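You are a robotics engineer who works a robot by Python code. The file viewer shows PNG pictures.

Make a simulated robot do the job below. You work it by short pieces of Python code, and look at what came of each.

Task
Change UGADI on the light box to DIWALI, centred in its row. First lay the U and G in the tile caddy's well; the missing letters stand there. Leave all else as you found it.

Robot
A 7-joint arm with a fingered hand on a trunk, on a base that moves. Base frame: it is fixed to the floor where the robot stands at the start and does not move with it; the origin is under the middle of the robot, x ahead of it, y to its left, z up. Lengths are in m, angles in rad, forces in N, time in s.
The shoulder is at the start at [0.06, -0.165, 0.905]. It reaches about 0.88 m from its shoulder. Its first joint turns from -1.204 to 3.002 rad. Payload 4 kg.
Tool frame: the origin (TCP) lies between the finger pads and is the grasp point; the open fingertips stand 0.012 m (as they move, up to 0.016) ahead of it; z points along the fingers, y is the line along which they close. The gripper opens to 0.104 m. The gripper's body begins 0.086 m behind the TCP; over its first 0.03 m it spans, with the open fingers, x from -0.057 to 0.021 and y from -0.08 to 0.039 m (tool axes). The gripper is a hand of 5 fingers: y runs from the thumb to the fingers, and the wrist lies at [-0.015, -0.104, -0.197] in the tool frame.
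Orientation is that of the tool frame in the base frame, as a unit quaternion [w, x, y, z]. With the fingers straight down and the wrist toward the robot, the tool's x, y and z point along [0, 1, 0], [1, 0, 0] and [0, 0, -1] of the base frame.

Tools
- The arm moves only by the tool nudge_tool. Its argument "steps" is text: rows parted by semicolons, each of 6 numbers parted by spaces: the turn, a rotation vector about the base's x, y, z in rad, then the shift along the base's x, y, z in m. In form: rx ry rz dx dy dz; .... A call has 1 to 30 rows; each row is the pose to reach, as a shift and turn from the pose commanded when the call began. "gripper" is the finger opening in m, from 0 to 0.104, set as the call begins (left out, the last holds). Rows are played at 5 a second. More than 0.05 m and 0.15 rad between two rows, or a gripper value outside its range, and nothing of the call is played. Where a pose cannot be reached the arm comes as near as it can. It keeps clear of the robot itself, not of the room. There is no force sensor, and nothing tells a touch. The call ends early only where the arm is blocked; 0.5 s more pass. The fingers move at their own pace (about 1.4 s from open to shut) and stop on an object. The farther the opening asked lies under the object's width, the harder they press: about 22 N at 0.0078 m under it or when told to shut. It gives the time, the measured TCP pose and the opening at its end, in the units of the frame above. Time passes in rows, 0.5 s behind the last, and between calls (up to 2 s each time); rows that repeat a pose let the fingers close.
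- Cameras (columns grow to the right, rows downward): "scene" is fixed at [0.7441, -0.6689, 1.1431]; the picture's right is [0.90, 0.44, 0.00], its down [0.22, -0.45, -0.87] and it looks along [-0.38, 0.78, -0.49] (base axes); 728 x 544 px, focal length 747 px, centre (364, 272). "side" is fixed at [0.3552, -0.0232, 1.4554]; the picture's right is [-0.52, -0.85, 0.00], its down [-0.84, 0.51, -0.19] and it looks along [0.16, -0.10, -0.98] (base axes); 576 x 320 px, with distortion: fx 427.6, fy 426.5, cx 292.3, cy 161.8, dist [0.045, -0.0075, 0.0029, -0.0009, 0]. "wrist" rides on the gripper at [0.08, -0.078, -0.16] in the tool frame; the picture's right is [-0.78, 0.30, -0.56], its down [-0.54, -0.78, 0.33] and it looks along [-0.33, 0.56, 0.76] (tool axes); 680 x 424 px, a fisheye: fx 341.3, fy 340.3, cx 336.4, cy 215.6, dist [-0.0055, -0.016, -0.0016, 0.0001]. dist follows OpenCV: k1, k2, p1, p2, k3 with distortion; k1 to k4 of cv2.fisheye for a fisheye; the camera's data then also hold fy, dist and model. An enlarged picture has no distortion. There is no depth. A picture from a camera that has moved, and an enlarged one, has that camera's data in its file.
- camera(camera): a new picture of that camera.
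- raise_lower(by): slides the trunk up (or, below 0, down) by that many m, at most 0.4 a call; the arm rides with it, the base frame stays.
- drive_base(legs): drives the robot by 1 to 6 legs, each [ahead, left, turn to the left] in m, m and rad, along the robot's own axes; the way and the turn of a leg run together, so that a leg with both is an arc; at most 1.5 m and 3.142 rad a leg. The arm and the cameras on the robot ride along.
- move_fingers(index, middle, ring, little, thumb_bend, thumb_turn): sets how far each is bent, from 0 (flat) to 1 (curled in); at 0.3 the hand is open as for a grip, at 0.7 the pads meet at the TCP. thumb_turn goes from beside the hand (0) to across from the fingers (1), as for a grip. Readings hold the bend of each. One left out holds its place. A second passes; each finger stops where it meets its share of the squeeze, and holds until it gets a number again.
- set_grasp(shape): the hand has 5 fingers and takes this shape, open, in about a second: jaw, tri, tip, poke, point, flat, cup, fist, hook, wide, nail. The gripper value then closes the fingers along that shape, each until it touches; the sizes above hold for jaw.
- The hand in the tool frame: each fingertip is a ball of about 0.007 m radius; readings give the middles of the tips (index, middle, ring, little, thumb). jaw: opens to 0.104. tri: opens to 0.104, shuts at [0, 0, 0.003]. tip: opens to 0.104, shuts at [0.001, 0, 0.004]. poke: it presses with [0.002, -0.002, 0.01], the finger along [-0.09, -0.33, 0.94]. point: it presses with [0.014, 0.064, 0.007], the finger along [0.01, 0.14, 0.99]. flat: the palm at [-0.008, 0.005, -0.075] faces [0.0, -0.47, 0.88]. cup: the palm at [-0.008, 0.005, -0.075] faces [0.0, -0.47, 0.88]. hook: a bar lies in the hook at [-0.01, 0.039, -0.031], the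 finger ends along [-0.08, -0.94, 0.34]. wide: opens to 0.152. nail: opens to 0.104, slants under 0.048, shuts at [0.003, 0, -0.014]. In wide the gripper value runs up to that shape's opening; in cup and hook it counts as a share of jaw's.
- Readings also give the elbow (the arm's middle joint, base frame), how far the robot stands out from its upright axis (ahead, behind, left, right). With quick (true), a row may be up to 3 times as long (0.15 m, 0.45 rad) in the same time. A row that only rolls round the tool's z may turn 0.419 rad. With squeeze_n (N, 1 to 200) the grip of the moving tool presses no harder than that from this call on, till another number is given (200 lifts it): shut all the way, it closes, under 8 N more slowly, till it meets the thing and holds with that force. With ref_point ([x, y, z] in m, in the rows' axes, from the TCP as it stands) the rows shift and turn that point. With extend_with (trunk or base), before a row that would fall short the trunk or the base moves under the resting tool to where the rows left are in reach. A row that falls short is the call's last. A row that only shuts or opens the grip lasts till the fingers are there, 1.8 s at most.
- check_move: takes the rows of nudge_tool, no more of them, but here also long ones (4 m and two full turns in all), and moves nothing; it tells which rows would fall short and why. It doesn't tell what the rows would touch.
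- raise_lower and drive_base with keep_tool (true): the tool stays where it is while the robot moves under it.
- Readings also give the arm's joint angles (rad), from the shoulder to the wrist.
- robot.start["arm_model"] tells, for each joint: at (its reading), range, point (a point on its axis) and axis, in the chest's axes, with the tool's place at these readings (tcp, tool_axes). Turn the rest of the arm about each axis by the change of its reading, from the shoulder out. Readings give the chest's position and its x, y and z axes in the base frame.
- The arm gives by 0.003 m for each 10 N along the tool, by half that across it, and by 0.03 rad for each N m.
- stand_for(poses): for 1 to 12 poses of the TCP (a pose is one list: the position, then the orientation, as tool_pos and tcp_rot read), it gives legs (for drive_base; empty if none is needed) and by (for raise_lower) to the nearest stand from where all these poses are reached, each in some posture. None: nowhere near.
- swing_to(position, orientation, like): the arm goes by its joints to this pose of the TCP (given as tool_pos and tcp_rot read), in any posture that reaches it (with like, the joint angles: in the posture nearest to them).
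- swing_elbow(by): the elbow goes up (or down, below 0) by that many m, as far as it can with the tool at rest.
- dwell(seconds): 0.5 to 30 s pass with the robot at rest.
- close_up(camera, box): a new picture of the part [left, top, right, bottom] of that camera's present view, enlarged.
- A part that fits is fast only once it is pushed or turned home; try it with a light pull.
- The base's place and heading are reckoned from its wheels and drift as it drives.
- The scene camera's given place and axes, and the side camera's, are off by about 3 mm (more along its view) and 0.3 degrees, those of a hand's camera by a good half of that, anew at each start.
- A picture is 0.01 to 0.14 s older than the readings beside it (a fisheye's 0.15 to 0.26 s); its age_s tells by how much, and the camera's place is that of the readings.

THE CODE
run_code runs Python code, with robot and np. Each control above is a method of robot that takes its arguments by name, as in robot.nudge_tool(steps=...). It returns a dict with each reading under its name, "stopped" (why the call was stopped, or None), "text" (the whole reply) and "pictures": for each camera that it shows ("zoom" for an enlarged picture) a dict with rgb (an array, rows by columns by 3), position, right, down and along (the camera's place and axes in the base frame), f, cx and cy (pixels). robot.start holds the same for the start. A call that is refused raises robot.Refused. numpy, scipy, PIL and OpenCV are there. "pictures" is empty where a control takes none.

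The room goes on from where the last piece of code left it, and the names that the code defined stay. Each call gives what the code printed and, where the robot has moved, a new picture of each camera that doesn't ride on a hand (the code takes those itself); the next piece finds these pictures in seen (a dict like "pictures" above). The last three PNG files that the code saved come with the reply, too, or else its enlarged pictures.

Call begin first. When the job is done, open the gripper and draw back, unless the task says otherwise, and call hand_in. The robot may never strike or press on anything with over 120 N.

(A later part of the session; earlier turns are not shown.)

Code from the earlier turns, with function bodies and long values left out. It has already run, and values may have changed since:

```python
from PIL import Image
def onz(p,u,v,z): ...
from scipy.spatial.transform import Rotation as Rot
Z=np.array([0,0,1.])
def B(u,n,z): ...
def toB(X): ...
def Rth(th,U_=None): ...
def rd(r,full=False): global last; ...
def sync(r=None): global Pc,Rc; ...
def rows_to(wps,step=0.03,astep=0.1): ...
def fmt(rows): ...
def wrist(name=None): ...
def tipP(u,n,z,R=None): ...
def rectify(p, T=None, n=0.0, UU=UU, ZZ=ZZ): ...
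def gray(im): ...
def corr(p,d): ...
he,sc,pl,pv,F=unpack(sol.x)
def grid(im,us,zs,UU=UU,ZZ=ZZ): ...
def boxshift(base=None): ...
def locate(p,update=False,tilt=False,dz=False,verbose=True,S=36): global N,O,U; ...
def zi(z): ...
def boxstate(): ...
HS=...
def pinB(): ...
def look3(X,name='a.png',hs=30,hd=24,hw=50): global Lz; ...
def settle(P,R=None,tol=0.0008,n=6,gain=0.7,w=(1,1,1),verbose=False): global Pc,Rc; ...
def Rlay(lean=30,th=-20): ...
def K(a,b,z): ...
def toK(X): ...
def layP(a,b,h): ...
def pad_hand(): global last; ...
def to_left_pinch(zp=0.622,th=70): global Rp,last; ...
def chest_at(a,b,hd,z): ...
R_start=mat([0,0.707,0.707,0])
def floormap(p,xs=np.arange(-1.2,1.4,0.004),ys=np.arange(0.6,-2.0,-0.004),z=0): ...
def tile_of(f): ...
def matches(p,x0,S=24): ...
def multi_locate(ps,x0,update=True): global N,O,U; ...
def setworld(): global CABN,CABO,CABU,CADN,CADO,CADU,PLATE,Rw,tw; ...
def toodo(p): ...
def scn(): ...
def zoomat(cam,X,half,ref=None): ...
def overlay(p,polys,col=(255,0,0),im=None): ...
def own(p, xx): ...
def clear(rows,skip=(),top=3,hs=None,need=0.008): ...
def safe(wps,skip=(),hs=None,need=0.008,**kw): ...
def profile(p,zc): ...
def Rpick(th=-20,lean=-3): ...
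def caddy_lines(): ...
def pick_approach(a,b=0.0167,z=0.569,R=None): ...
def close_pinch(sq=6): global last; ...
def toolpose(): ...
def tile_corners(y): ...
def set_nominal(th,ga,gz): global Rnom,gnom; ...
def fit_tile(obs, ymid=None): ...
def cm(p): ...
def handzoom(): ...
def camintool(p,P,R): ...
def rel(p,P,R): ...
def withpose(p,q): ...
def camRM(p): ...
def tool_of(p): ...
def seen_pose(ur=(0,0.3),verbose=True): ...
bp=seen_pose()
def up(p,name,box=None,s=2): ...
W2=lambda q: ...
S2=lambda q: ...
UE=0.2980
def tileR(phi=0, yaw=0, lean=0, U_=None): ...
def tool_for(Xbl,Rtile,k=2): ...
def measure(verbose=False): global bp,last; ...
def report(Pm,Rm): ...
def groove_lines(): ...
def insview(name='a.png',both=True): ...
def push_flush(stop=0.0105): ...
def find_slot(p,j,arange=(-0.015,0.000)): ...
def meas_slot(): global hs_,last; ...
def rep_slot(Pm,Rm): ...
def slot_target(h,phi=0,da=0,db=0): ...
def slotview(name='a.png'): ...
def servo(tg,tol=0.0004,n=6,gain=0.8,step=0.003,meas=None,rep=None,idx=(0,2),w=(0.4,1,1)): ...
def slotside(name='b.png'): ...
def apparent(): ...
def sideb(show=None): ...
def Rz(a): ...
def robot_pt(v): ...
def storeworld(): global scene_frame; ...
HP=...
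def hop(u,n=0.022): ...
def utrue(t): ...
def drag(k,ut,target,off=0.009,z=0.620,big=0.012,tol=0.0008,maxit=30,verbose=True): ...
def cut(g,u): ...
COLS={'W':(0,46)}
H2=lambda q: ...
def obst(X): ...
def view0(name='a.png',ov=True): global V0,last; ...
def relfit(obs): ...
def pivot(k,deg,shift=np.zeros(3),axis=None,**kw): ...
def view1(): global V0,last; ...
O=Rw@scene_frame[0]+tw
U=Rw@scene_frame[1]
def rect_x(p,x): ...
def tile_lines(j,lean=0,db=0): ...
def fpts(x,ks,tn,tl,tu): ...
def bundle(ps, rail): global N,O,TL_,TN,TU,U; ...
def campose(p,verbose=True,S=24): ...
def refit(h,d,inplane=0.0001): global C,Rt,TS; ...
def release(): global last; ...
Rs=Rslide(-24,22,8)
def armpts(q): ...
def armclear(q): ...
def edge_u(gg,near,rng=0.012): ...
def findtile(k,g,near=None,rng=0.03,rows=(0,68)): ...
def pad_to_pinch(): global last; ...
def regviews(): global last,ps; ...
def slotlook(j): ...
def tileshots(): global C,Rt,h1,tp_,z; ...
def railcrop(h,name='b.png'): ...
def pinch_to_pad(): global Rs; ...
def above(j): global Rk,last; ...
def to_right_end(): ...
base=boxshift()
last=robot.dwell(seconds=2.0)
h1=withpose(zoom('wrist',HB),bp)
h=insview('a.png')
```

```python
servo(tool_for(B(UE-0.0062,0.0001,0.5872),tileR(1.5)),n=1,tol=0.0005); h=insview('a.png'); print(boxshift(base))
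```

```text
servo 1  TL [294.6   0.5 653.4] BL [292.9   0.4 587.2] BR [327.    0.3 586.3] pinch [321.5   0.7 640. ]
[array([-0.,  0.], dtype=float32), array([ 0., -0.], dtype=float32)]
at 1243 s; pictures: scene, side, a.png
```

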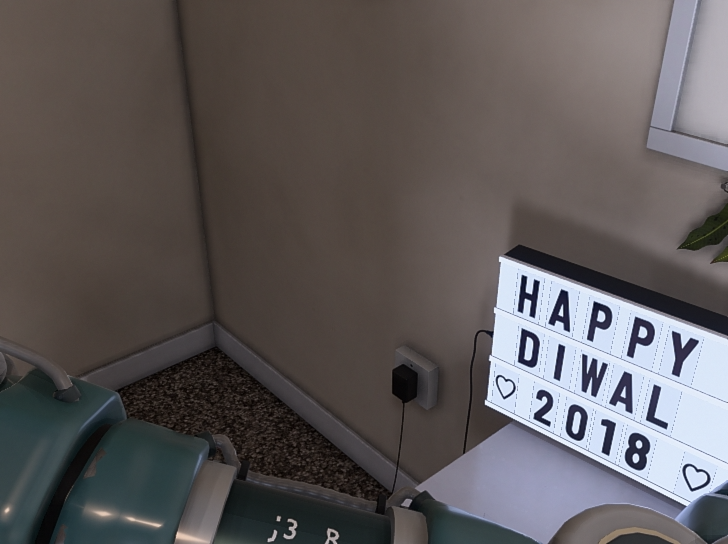

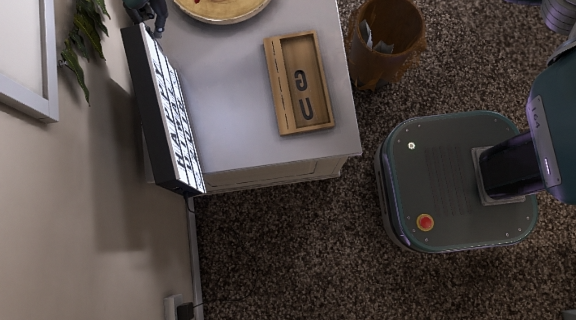

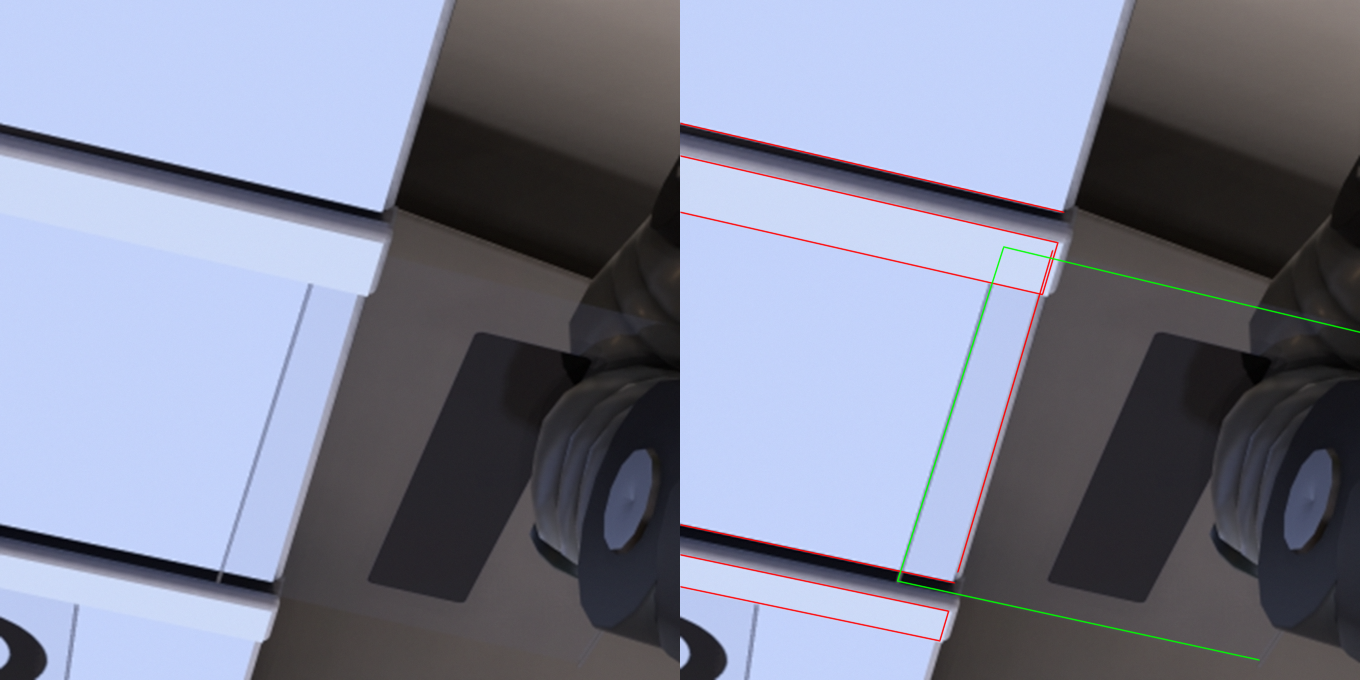

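```python
servo(tool_for(B(UE-0.012,0.0001,0.5871),tileR(0)),n=2,tol=0.0005)
Pm,Rm=servo(tool_for(B(UE-0.018,0.0002,0.5870),tileR(0)),n=3,tol=0.0005); h=insview('a.png'); print(boxshift(base), toB(Pm+Rm@np.array(last['fingertips'][0])))
```

```text
servo 2  TL [286.   -0.7 653.3] BL [286.4  -0.8 587.1] BR [320.5  -0.6 587.3] pinch [313.4  -0.3 640.8]

servo 1  TL [279.1   0.4 653.3] BL [279.    0.7 587.1] BR [313.1   0.6 587.1] pinch [306.4   0.7 640.6]
[array([-0., -0.], dtype=float32), array([ 0.  , -0.01], dtype=float32)] [ 0.3061 -0.0057  0.6409]
at 1248 s; pictures: scene, side, a.png
```

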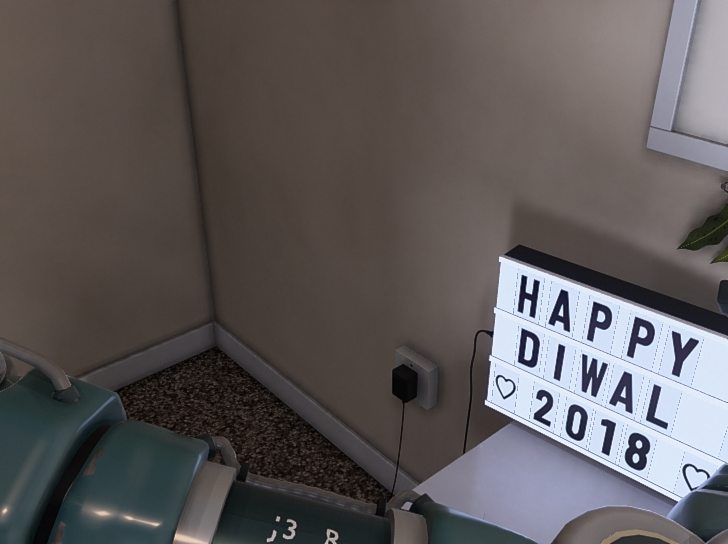

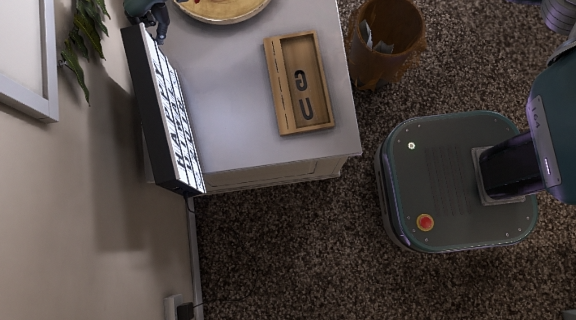

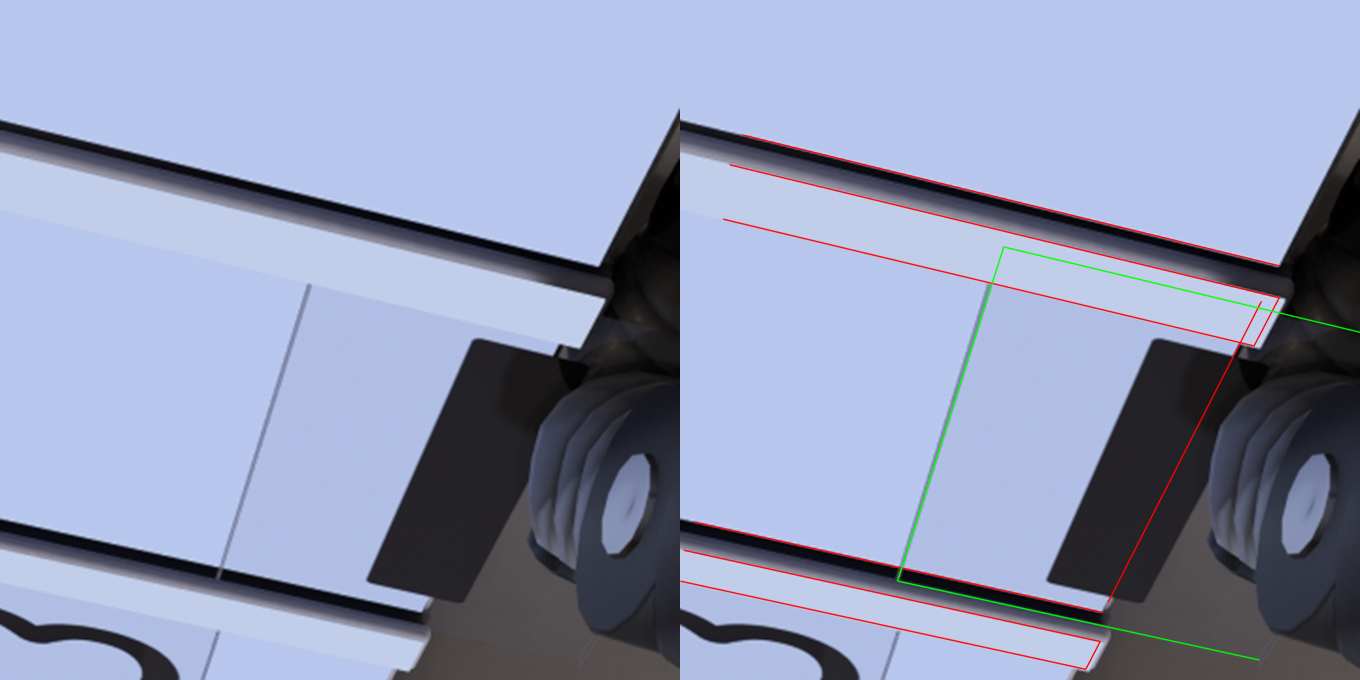

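```python
i0=release(); TS=[]; Image.fromarray(i0).save('b.png')
```

```text
[0.0012, 0.0131, 0.004] [-0.0003, -0.014, 0.0034] 0.0136 [array([-0.,  0.], dtype=float32), array([-0.09,  0.05], dtype=float32)]
at 1254 s; pictures: scene, side, b.png
```

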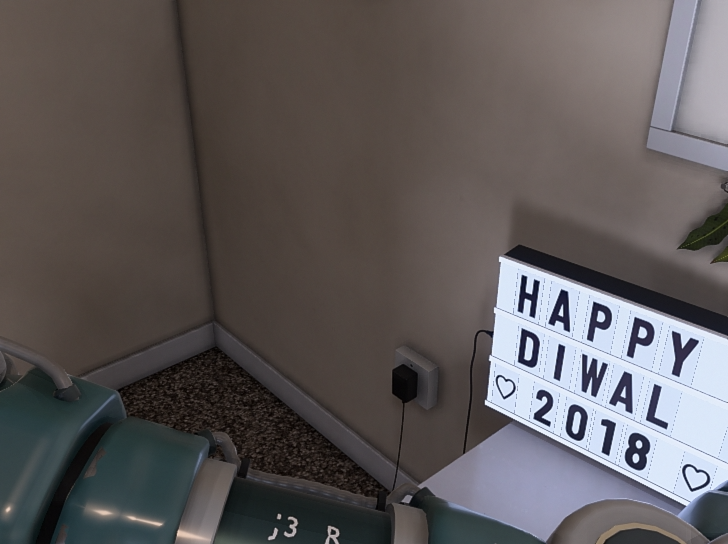

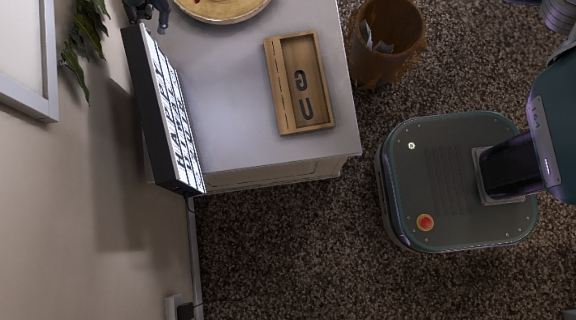

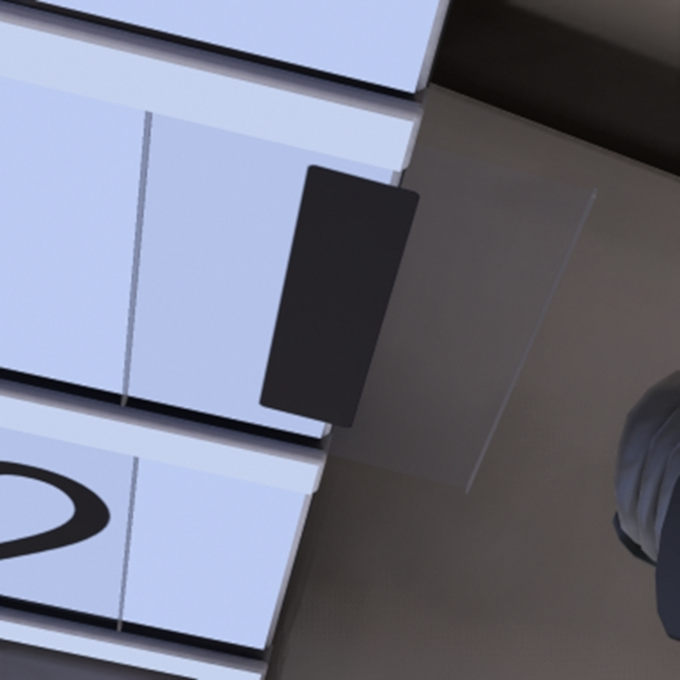

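```python
zz_=withpose(zoomat('wrist',B(UE,0,0.62),45),bp); e1=toB(onz(zz_,595,194,0.6525+O[2])); e2=toB(onz(zz_,468,489,0.5863+O[2])); print(e1,e2); assert abs(e1[1]+e2[1])/2<0.003
it=np.array(last['fingertips'][0]); R_=Rth(-24); clear([(B(UE+0.03,0.0003,0.618)-R_@it,R_),(B(UE+0.0105,0.0003,0.618)-R_@it,R_)],skip=('box',),need=0.005)
push_flush(stop=0.0098)
pinch_to_pad()
```

```text
[0.3131 0.001  0.6525] [0.3129 0.0008 0.5863]
clearance: [(('wall', 'palm'), 0.024, 0), (('wall', 'rMCP'), 0.048, 0), (('wall', 'mMCP'), 0.049, 0)] of 2
tip [0.3081 0.     0.6184] [array([-0., -0.], dtype=float32), array([-0.09,  0.05], dtype=float32)]
clearance: [(('box', 'iDIP'), 0.031, 0), (('box', 'itip'), 0.032, 0), (('box', 'iPIP'), 0.035, 0)] of 9
t=1265.9 B=[0.2678 0.1735 0.7606] err(mm u,n,z)=[-2.2  3.5  0.6] aerr=0.003 gap=0.0135
t=1281.6 pos=[0.7547, -0.1211, 0.761] B=[0.2676 0.1735 0.7607] gap=0.0479 stopped=None
 bend=[0.28, 0.01, 0.0, 0.0, 0.99, 0.05] tips=[[0.0134, 0.0633, -0.001], [-0.0112, 0.1055, -0.0197], [-0.0319, 0.0968, -0.0245], [-0.0545, 0.0767, -0.0375], [0.0397, 0.0434, -0.0531]]
 q=[1.216, 1.293, -1.042, 1.799, 1.45, -1.114, 0.386] elbow=[0.7892, -0.5478, 0.8924] base=[0.2765, -0.5273, 1.2] chest=[0.2802, -0.5242, 0.9206]
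clearance: [(('box', 'mtip'), 0.073, 0), (('box', 'rtip'), 0.081, 0), (('tiles', 'ltip'), 0.101, 23)] of 24
t=1288.5 B=[0.2234 0.0926 0.7344] err(mm u,n,z)=[ 3.2 -3.3 -0.7] aerr=0.006 gap=0.0479
[ 0.574  0.429 -0.597  1.892 -0.497 -1.815  2.772] [0.6415, -0.408, 0.665] [(('cab', 'elbow'), 0.097), (('cab', 'upper'), 0.102), (('cab', 'fore'), 0.117)]
clearance: [(('plate', 'mtip'), 0.058, 3), (('plate', 'rtip'), 0.066, 2), (('box', 'tB'), 0.077, 3)] of 4
t=1290.0 B=[0.23   0.0307 0.6596] err(mm u,n,z)=[ 4.7 -5.3 -0.5] aerr=0.006 gap=0.0479
clearance: [(('cab', 'ltip'), 0.045, 1), (('box', 'tB'), 0.047, 1), (('box', 'tMCP'), 0.048, 1)] of 2
t=1291.1 B=[0.2309 0.0017 0.623 ] err(mm u,n,z)=[ 2.7 -4.2 -2.1] aerr=0.006 gap=0.0479
[0.2872 0.0218 0.6226] [(('tiles', 'fore'), 0.054), (('box', 'fore'), 0.076), (('cab', 'elbow'), 0.076)]
locate n=39 rms=0.54 du=0.73 dn=0.93 yaw=-0.298 tilt=-0.00 dz=-0.00 | dn left 0.16 right 1.71
(0.2845, 0.0, 1.0)
at 1292 s; pictures: scene, side, a.png
```

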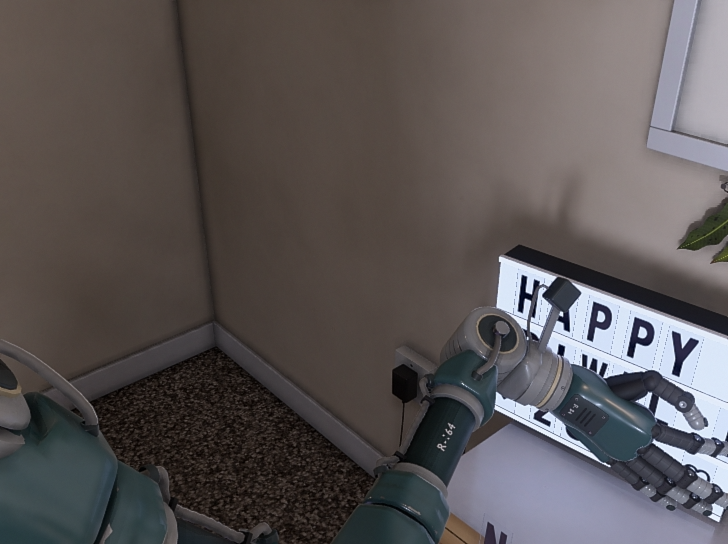

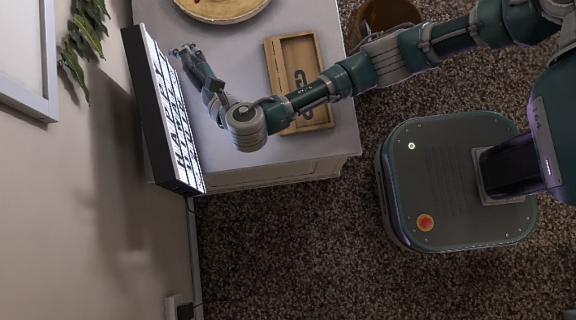

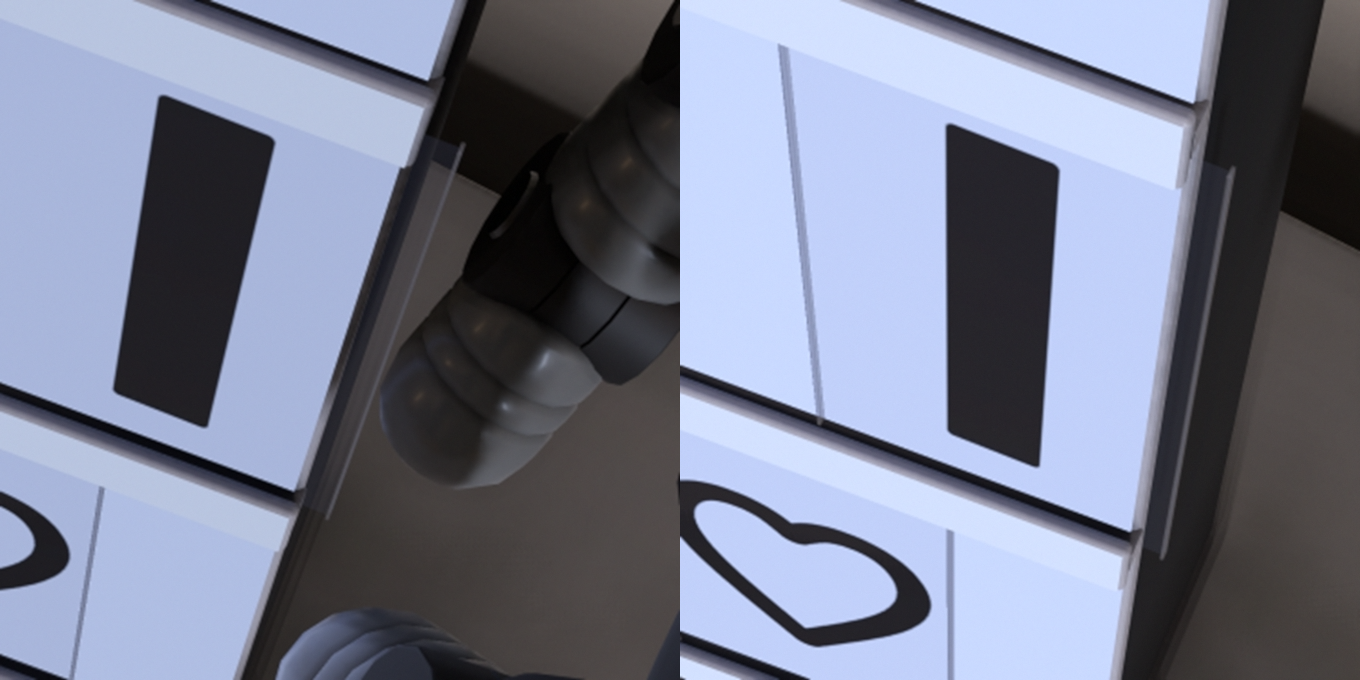

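```python
uI2=drag('E',0.2845,0.2585,off=0.006,big=0.008)
COLS['I']=(25,100); x,im=boxstate(); print(findtile('I',gray(im),uI2,0.01))
uI2=drag('I',uI2,0.2503,off=0.006)
hop(0.24,0.06); safe([(tipP(0.26,0.09,0.70),Rs)],hs=HP,need=0.02)
```

```text
touch [0.2913 0.0043 0.6214] dn 0.46 (0.2845, 0.0, 1.0)
  tip [0.2833 0.0036 0.6215] tile (0.2818, 0.0, 1.0) ratio 0.34 dn 0.78 tilt 0.24
  tip [0.2758 0.0047 0.6197] tile (0.278, 0.0, 1.0) ratio 0.47 dn 0.62 tilt 0.21
  tip [0.2669 0.0037 0.62  ] tile (0.2718, 0.0, 1.0) ratio 0.78 dn 0.83 tilt 0.20
  tip [0.2588 0.0045 0.6211] tile (0.2628, 0.0, 1.0) ratio 1.13 dn 0.67 tilt 0.17
  tip [0.2564 0.0045 0.6213] tile (0.2598, 0.0, 1.0) ratio 0.70 dn 0.12 tilt 0.09
  tip [0.2543 0.0032 0.6202] tile (0.2595, 0.0, 1.0) ratio 0.23 dn 0.06 tilt 0.07
  tip [0.2528 0.0025 0.62  ] tile (0.257, 0.0, 1.0) ratio 2.50 dn -0.97 tilt 0.24
locate n=35 rms=0.56 du=0.07 dn=-0.62 yaw=0.442 tilt=0.00 dz=-0.00 | dn left 0.52 right -1.77
E at (0.255, 0.0, 1.0) 0.255
(0.2555, 0.0005, 1.0)
  touch [0.261  0.0048 0.6209] dn 0.48 (0.2555, 0.0008, 0.99)
  tip [0.2577 0.0062 0.6203] tile (0.2553, 0.0005, 1.0) ratio 0.02 dn 0.32 tilt 0.14
  tip [0.2518 0.0062 0.6193] tile (0.2513, 0.0005, 1.0) ratio 0.83 dn 0.31 tilt 0.16
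  tip [0.2512 0.0048 0.6201] tile (0.2513, 0.0008, 1.0) ratio 0.11 dn 0.17 tilt 0.23
locate n=34 rms=0.57 du=0.14 dn=0.02 yaw=-0.139 tilt=0.00 dz=-0.00 | dn left -0.34 right 0.38
I at (0.251, 0.0, 1.0) 0.251
clearance: [(('cab', 'ltip'), 0.045, 0), (('cab', 'rtip'), 0.054, 0), (('tiles', 'palm'), 0.065, 0)] of 1
[0.2387 0.0559 0.6203] [0.504, 0.154, -0.545, 1.475, -0.757, -1.515, 2.911]
clearance: [(('cab', 'ltip'), 0.071, 0), (('tiles', 'palm'), 0.078, 0), (('tiles', 'lMCP'), 0.08, 0)] of 3
t=1311.9 B=[0.2014 0.0645 0.707 ] err(mm u,n,z)=[ 1.1 -1.4  1.9] aerr=0.009 gap=0.0477
at 1312 s; pictures: scene, side, 3032_zoom.png, 3034_zoom.png, 3035_zoom.png
```

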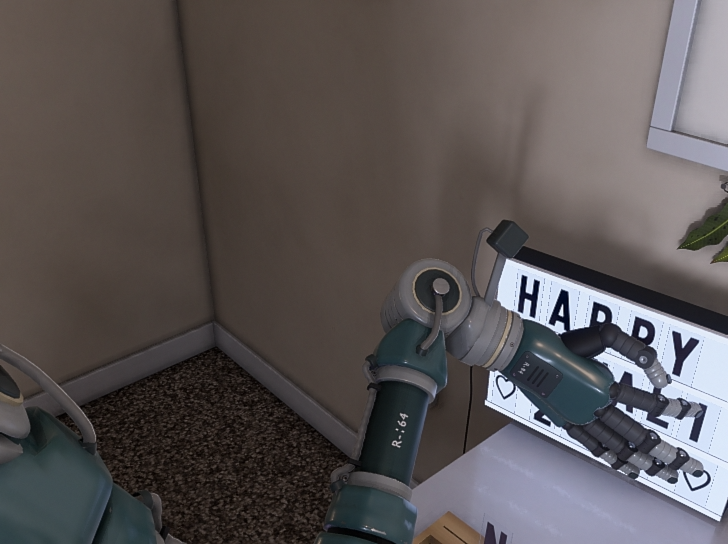

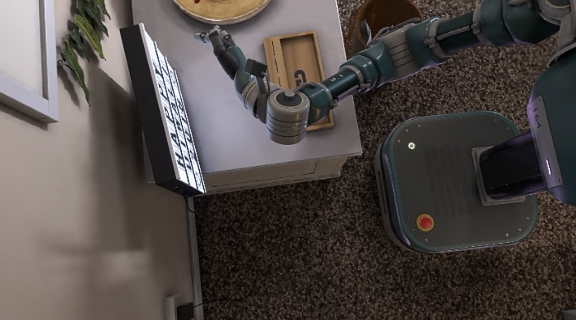

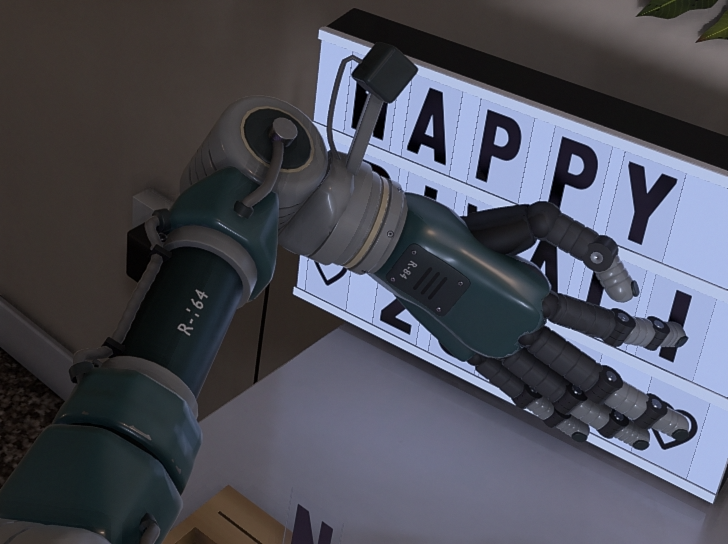

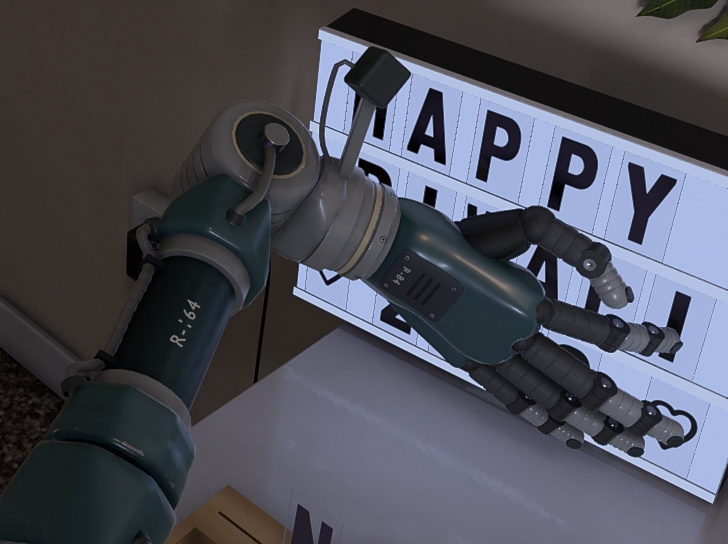

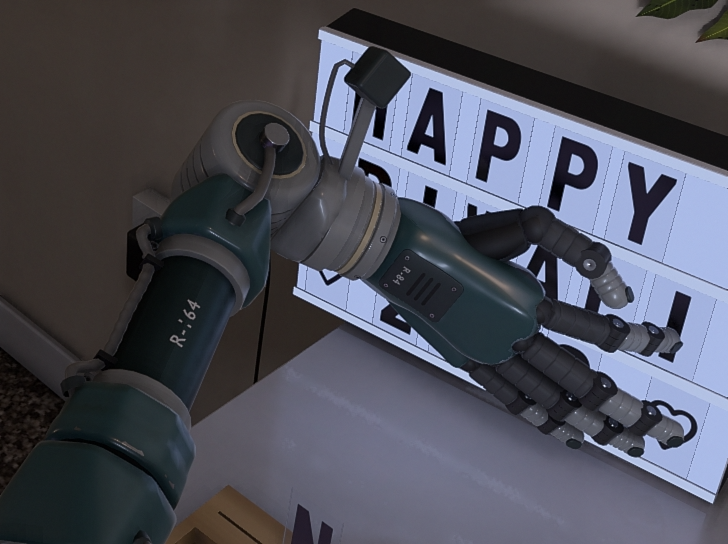

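```python
safe([(tipP(0.28,0.12,0.73),Rs)],hs=HP,need=0.02,step=0.02)
clear([(Pc,Rc)],hs=HS+[('topen',(0,-0.068,0.002),0.008)],need=0.03)
robot.nudge_tool(steps='0 0 0 0 0 0',squeeze_n=200); robot.set_grasp(shape='tip'); robot.dwell(seconds=2.5); robot.nudge_tool(steps='0 0 0 0 0 0',gripper=0.012); last=robot.dwell(seconds=2.0); sync()
wps=[(B(0.26,0.16,0.76),Rth(-10))]
txt=robot.check_move(steps=fmt(rows_to(wps,0.2,0.5)))['text']; assert txt.startswith('every'),txt
safe(wps,need=0.03,astep=0.08)
safe([(B(0.33,0.27,0.69),Rot.from_rotvec(U*np.radians(10)).as_matrix()@Rth(-20))],need=0.03); last=robot.dwell(seconds=1.0)
locate(scn(),update=True)
Image.fromarray(grid(rectify(scn())[0][zi(0.735):zi(0.51)],np.arange(-0.03,0.34,0.01),[])).save('a.png')
pw=seen_pose(); Image.fromarray(pw['rgb']).save('b.png')
Image.fromarray(grid(rectify(pw)[0][zi(0.735):zi(0.51)],np.arange(-0.03,0.34,0.01),[])).save('c.png')
x00=locate(toodo(corr(robot.start['pictures']['scene'],sc)),S=130)
```

```text
clearance: [(('tiles', 'ltip'), 0.097, 0), (('plate', 'rtip'), 0.1, 0), (('plate', 'ltip'), 0.105, 0)] of 2
t=1312.9 B=[0.2211 0.095  0.737 ] err(mm u,n,z)=[ 0.8 -0.9  1.9] aerr=0.009 gap=0.0472
clearance: [(('box', 'topen'), 0.06, 0), (('box', 'ttip'), 0.078, 0), (('box', 'itip'), 0.086, 0)] of 1
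clearance: [(('box', 'ttip'), 0.08, 0), (('box', 'itip'), 0.087, 0), (('box', 'tIP'), 0.094, 0)] of 24
t=1327.2 B=[0.257  0.1598 0.7596] err(mm u,n,z)=[-3.  -0.2 -0.4] aerr=0.006 gap=0.0111
clearance: [(('tiles', 'itip'), 0.103, 4), (('tiles', 'ttip'), 0.105, 4), (('plate', 'ttip'), 0.117, 4)] of 5
t=1328.7 B=[0.3298 0.2703 0.6885] err(mm u,n,z)=[-0.2  0.3 -1.5] aerr=0.006 gap=0.0111
locate n=63 rms=0.53 du=0.05 dn=-0.05 yaw=0.068 tilt=-0.00 dz=-0.00 | dn left 0.12 right -0.23
campose n=63 rms=0.59 [ 0.8 -1.3  0.6  0.7  1.2 -0. ]
locate n=50 rms=0.24 du=0.22 dn=19.13 yaw=0.302 tilt=-0.00 dz=0.00 | dn left 19.91 right 18.35
at 1330 s; pictures: scene, side, a.png, b.png, c.png
```

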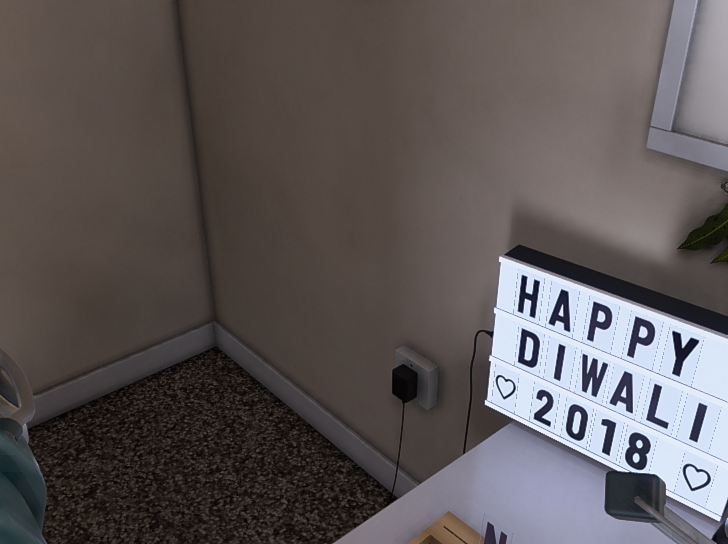

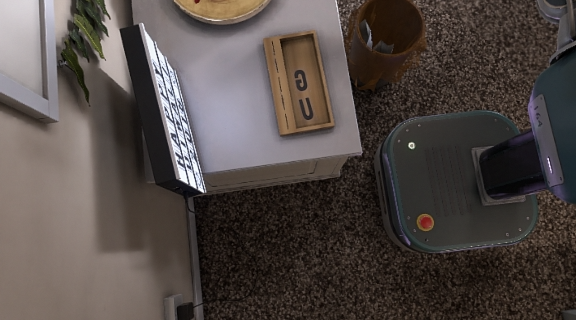

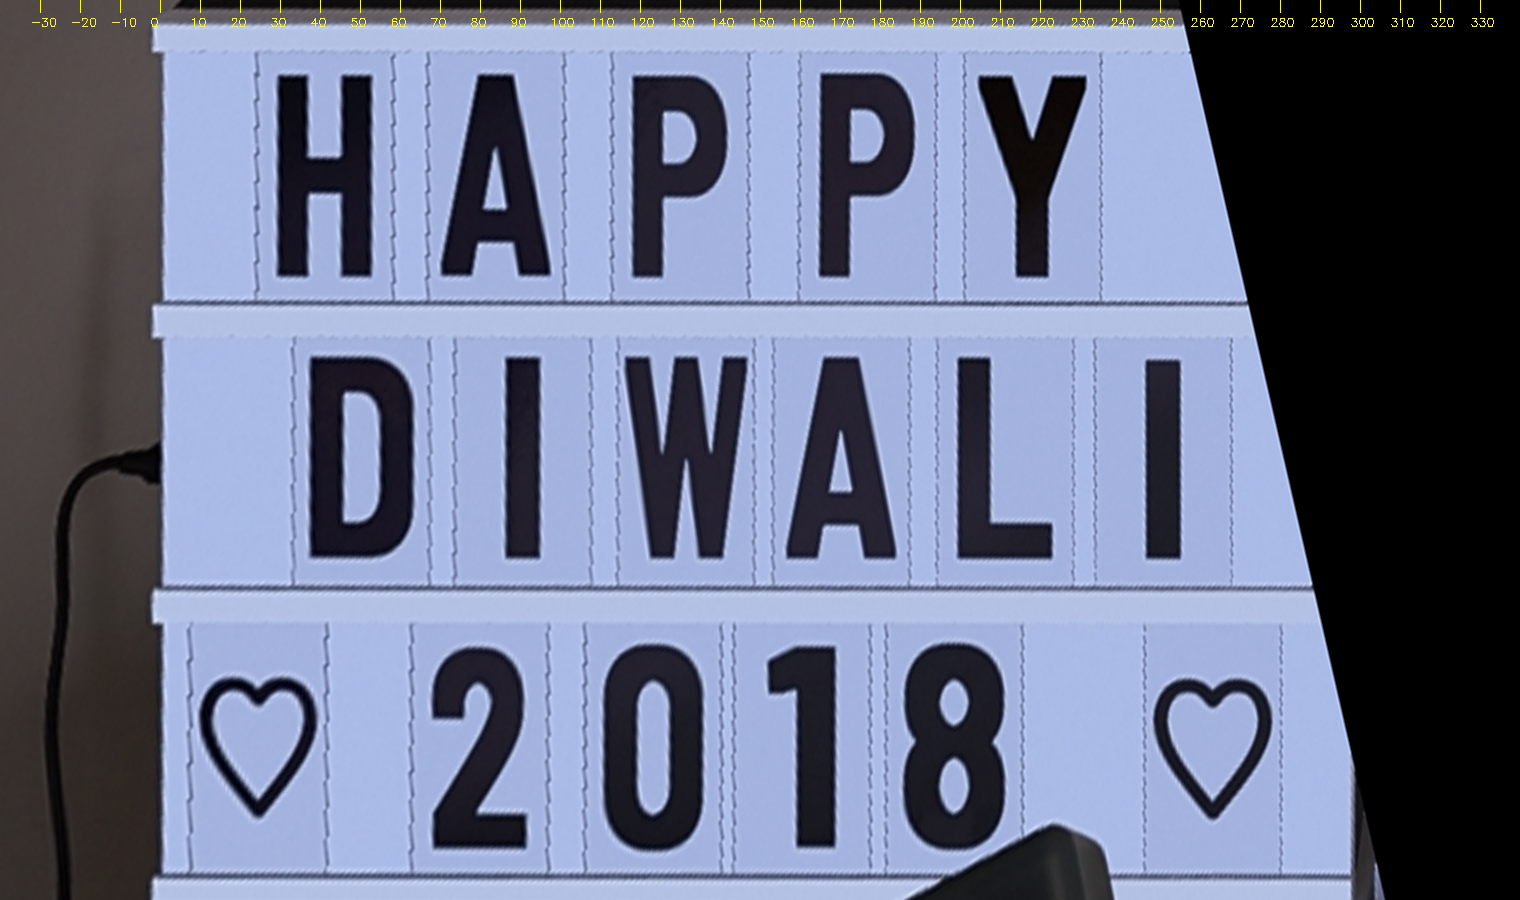

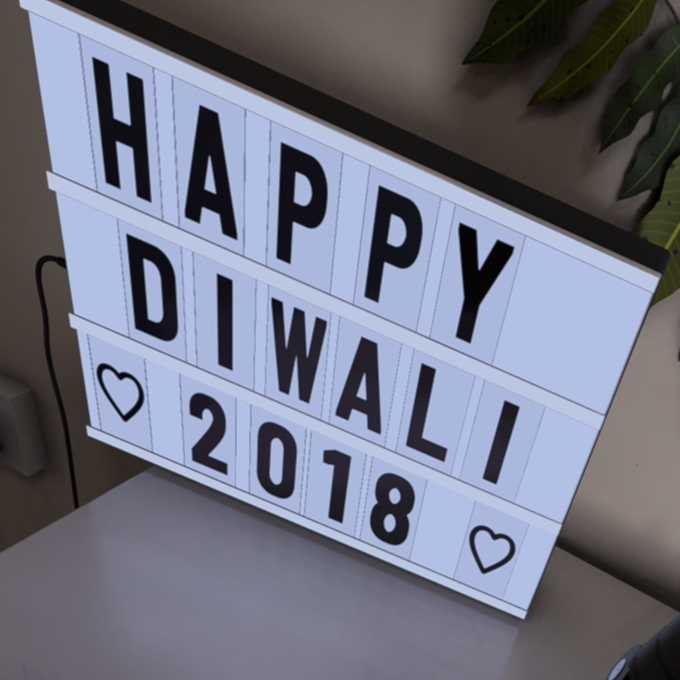

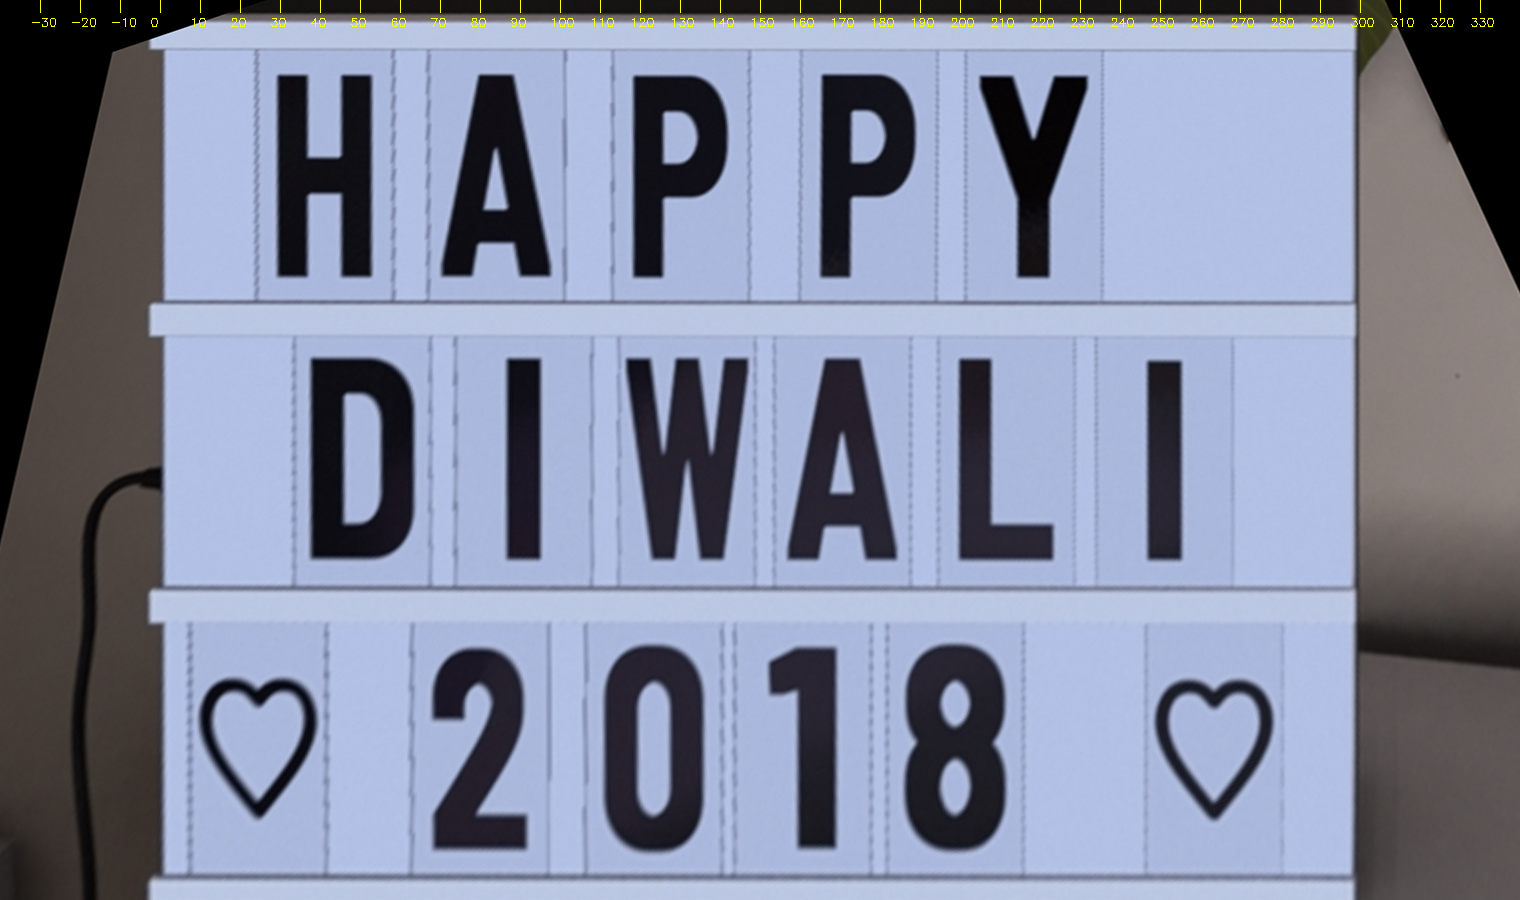

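```python
hd=last['robot x, y, heading'][2]
wps=[(Pc+0.07*Z,Rc),(robot_pt([0.40,-0.30,0.84]),Rz(hd)@R_start)]
txt=robot.check_move(steps=fmt(rows_to(wps,0.2,0.5)))['text']; assert txt.startswith('every'),txt
safe(wps,need=0.05)
robot.set_grasp(shape='jaw'); robot.nudge_tool(steps='0 0 0 0 0 0',gripper=0.104); last=robot.dwell(seconds=3); rd(last,True)
w=wrist(); Image.fromarray(w['rgb']).resize((1360,848),Image.BICUBIC).save('a.png')
zc_=zoomat('wrist',K(0.117,0.05,0.54),105); Image.fromarray((255*(zc_['rgb']/255.)**0.7).astype(np.uint8)).save('b.png')
s0=robot.start['pictures']['side']['rgb']; s1=robot.camera(camera='side')['pictures']['side']['rgb']
Image.fromarray(np.vstack([s0,s1])).resize((1152,1280),Image.BICUBIC).save('c.png')
```

```text
clearance: [(('statue', 'lMCP'), 0.121, 0), (('tiles', 'itip'), 0.125, 0), (('tiles', 'ttip'), 0.127, 0)] of 8
t=1331.7 B=[0.2441 0.3237 0.8423] err(mm u,n,z)=[ 0.2 -0.   2.6] aerr=0.006 gap=0.0111
t=1336.1 pos=[0.7014, -0.2627, 0.8424] B=[0.244  0.3232 0.8421] gap=0.1041 stopped=None
 bend=[0.3, 0.3, 0.3, 0.34, 0.33, 0.97] tips=[[0.0061, 0.0595, 0.0028], [-0.0112, 0.0592, 0.0033], [-0.0283, 0.0605, 0.0003], [-0.0418, 0.0536, -0.0169], [0.0003, -0.0583, 0.0016]]
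 q=[0.216, 2.564, -0.332, 2.314, 2.077, -0.386, 0.457] elbow=[0.6141, -0.6355, 1.1967] base=[0.2766, -0.5273, 1.2] chest=[0.2778, -0.5247, 0.9197]
at 1336 s; pictures: scene, side, a.png, b.png, c.png
```

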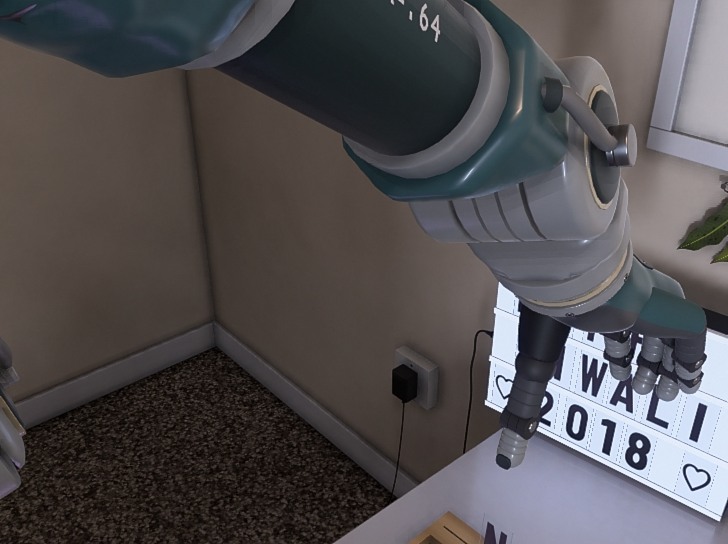

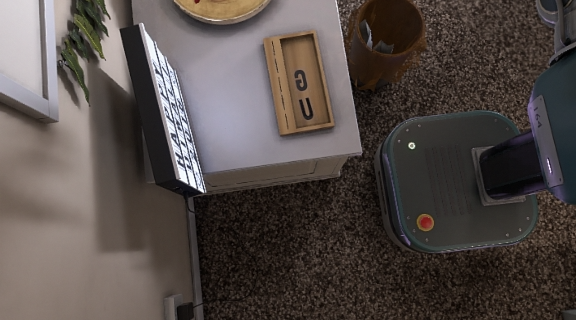

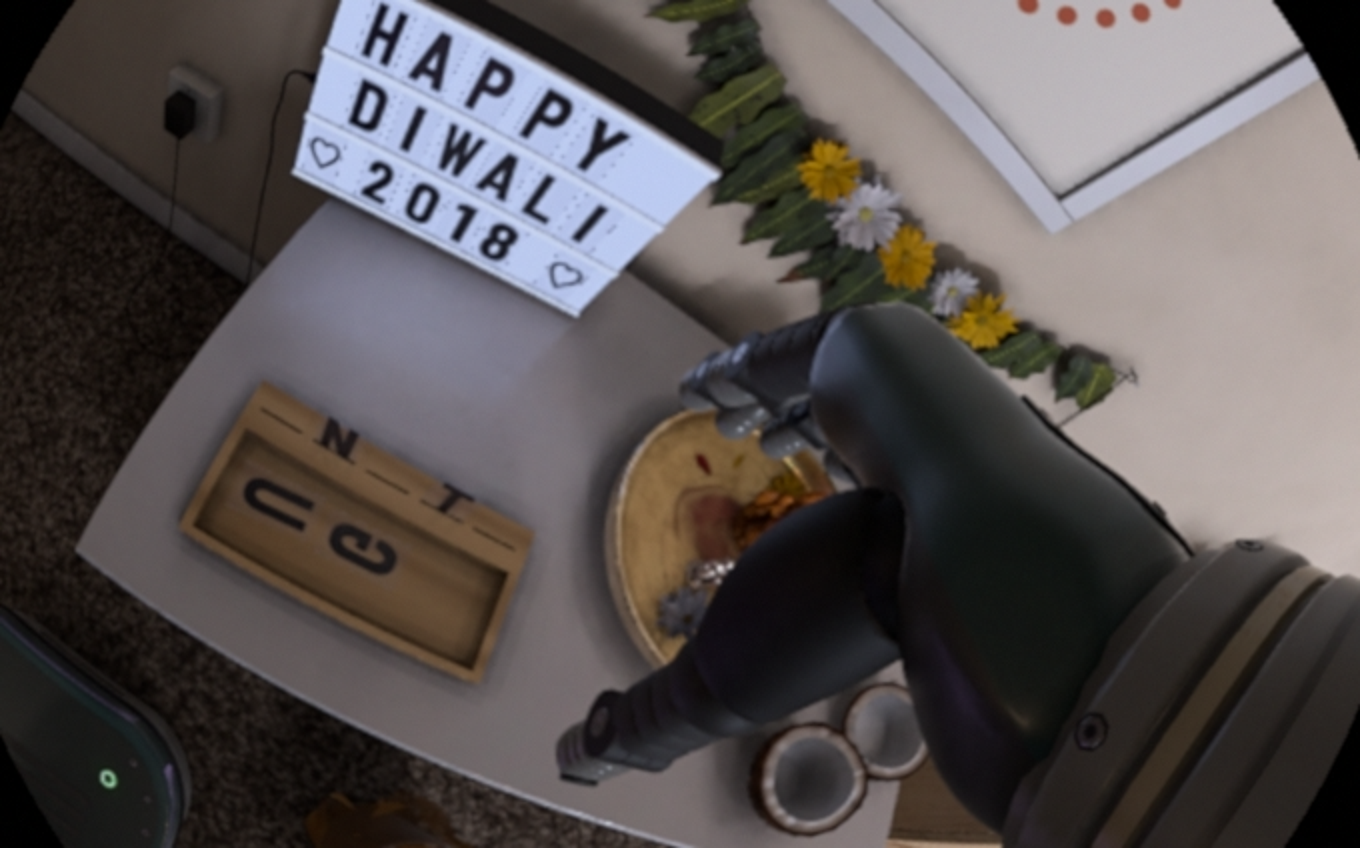

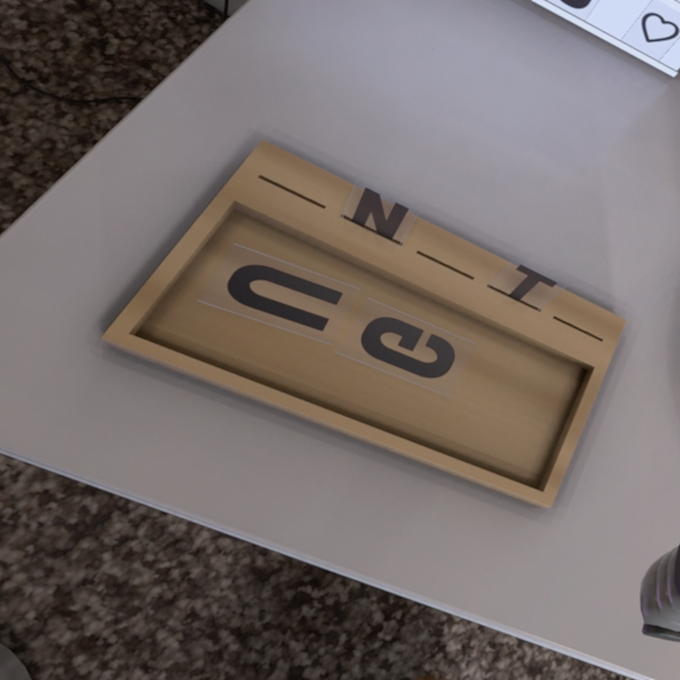

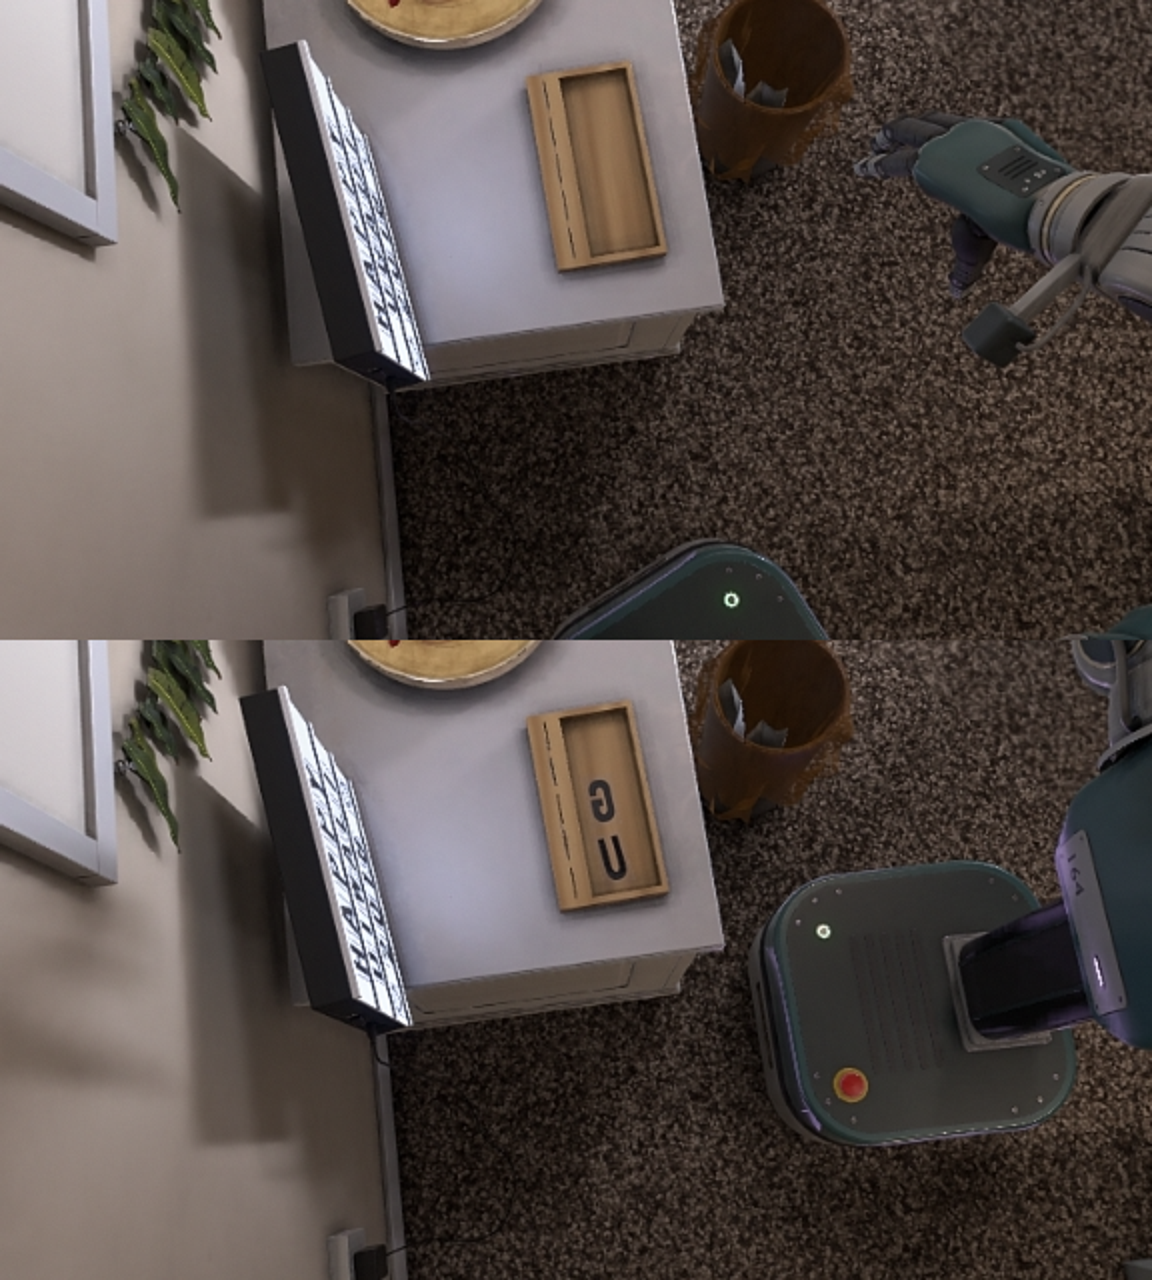

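Request:
hand_in()

```text
Handed in.
```

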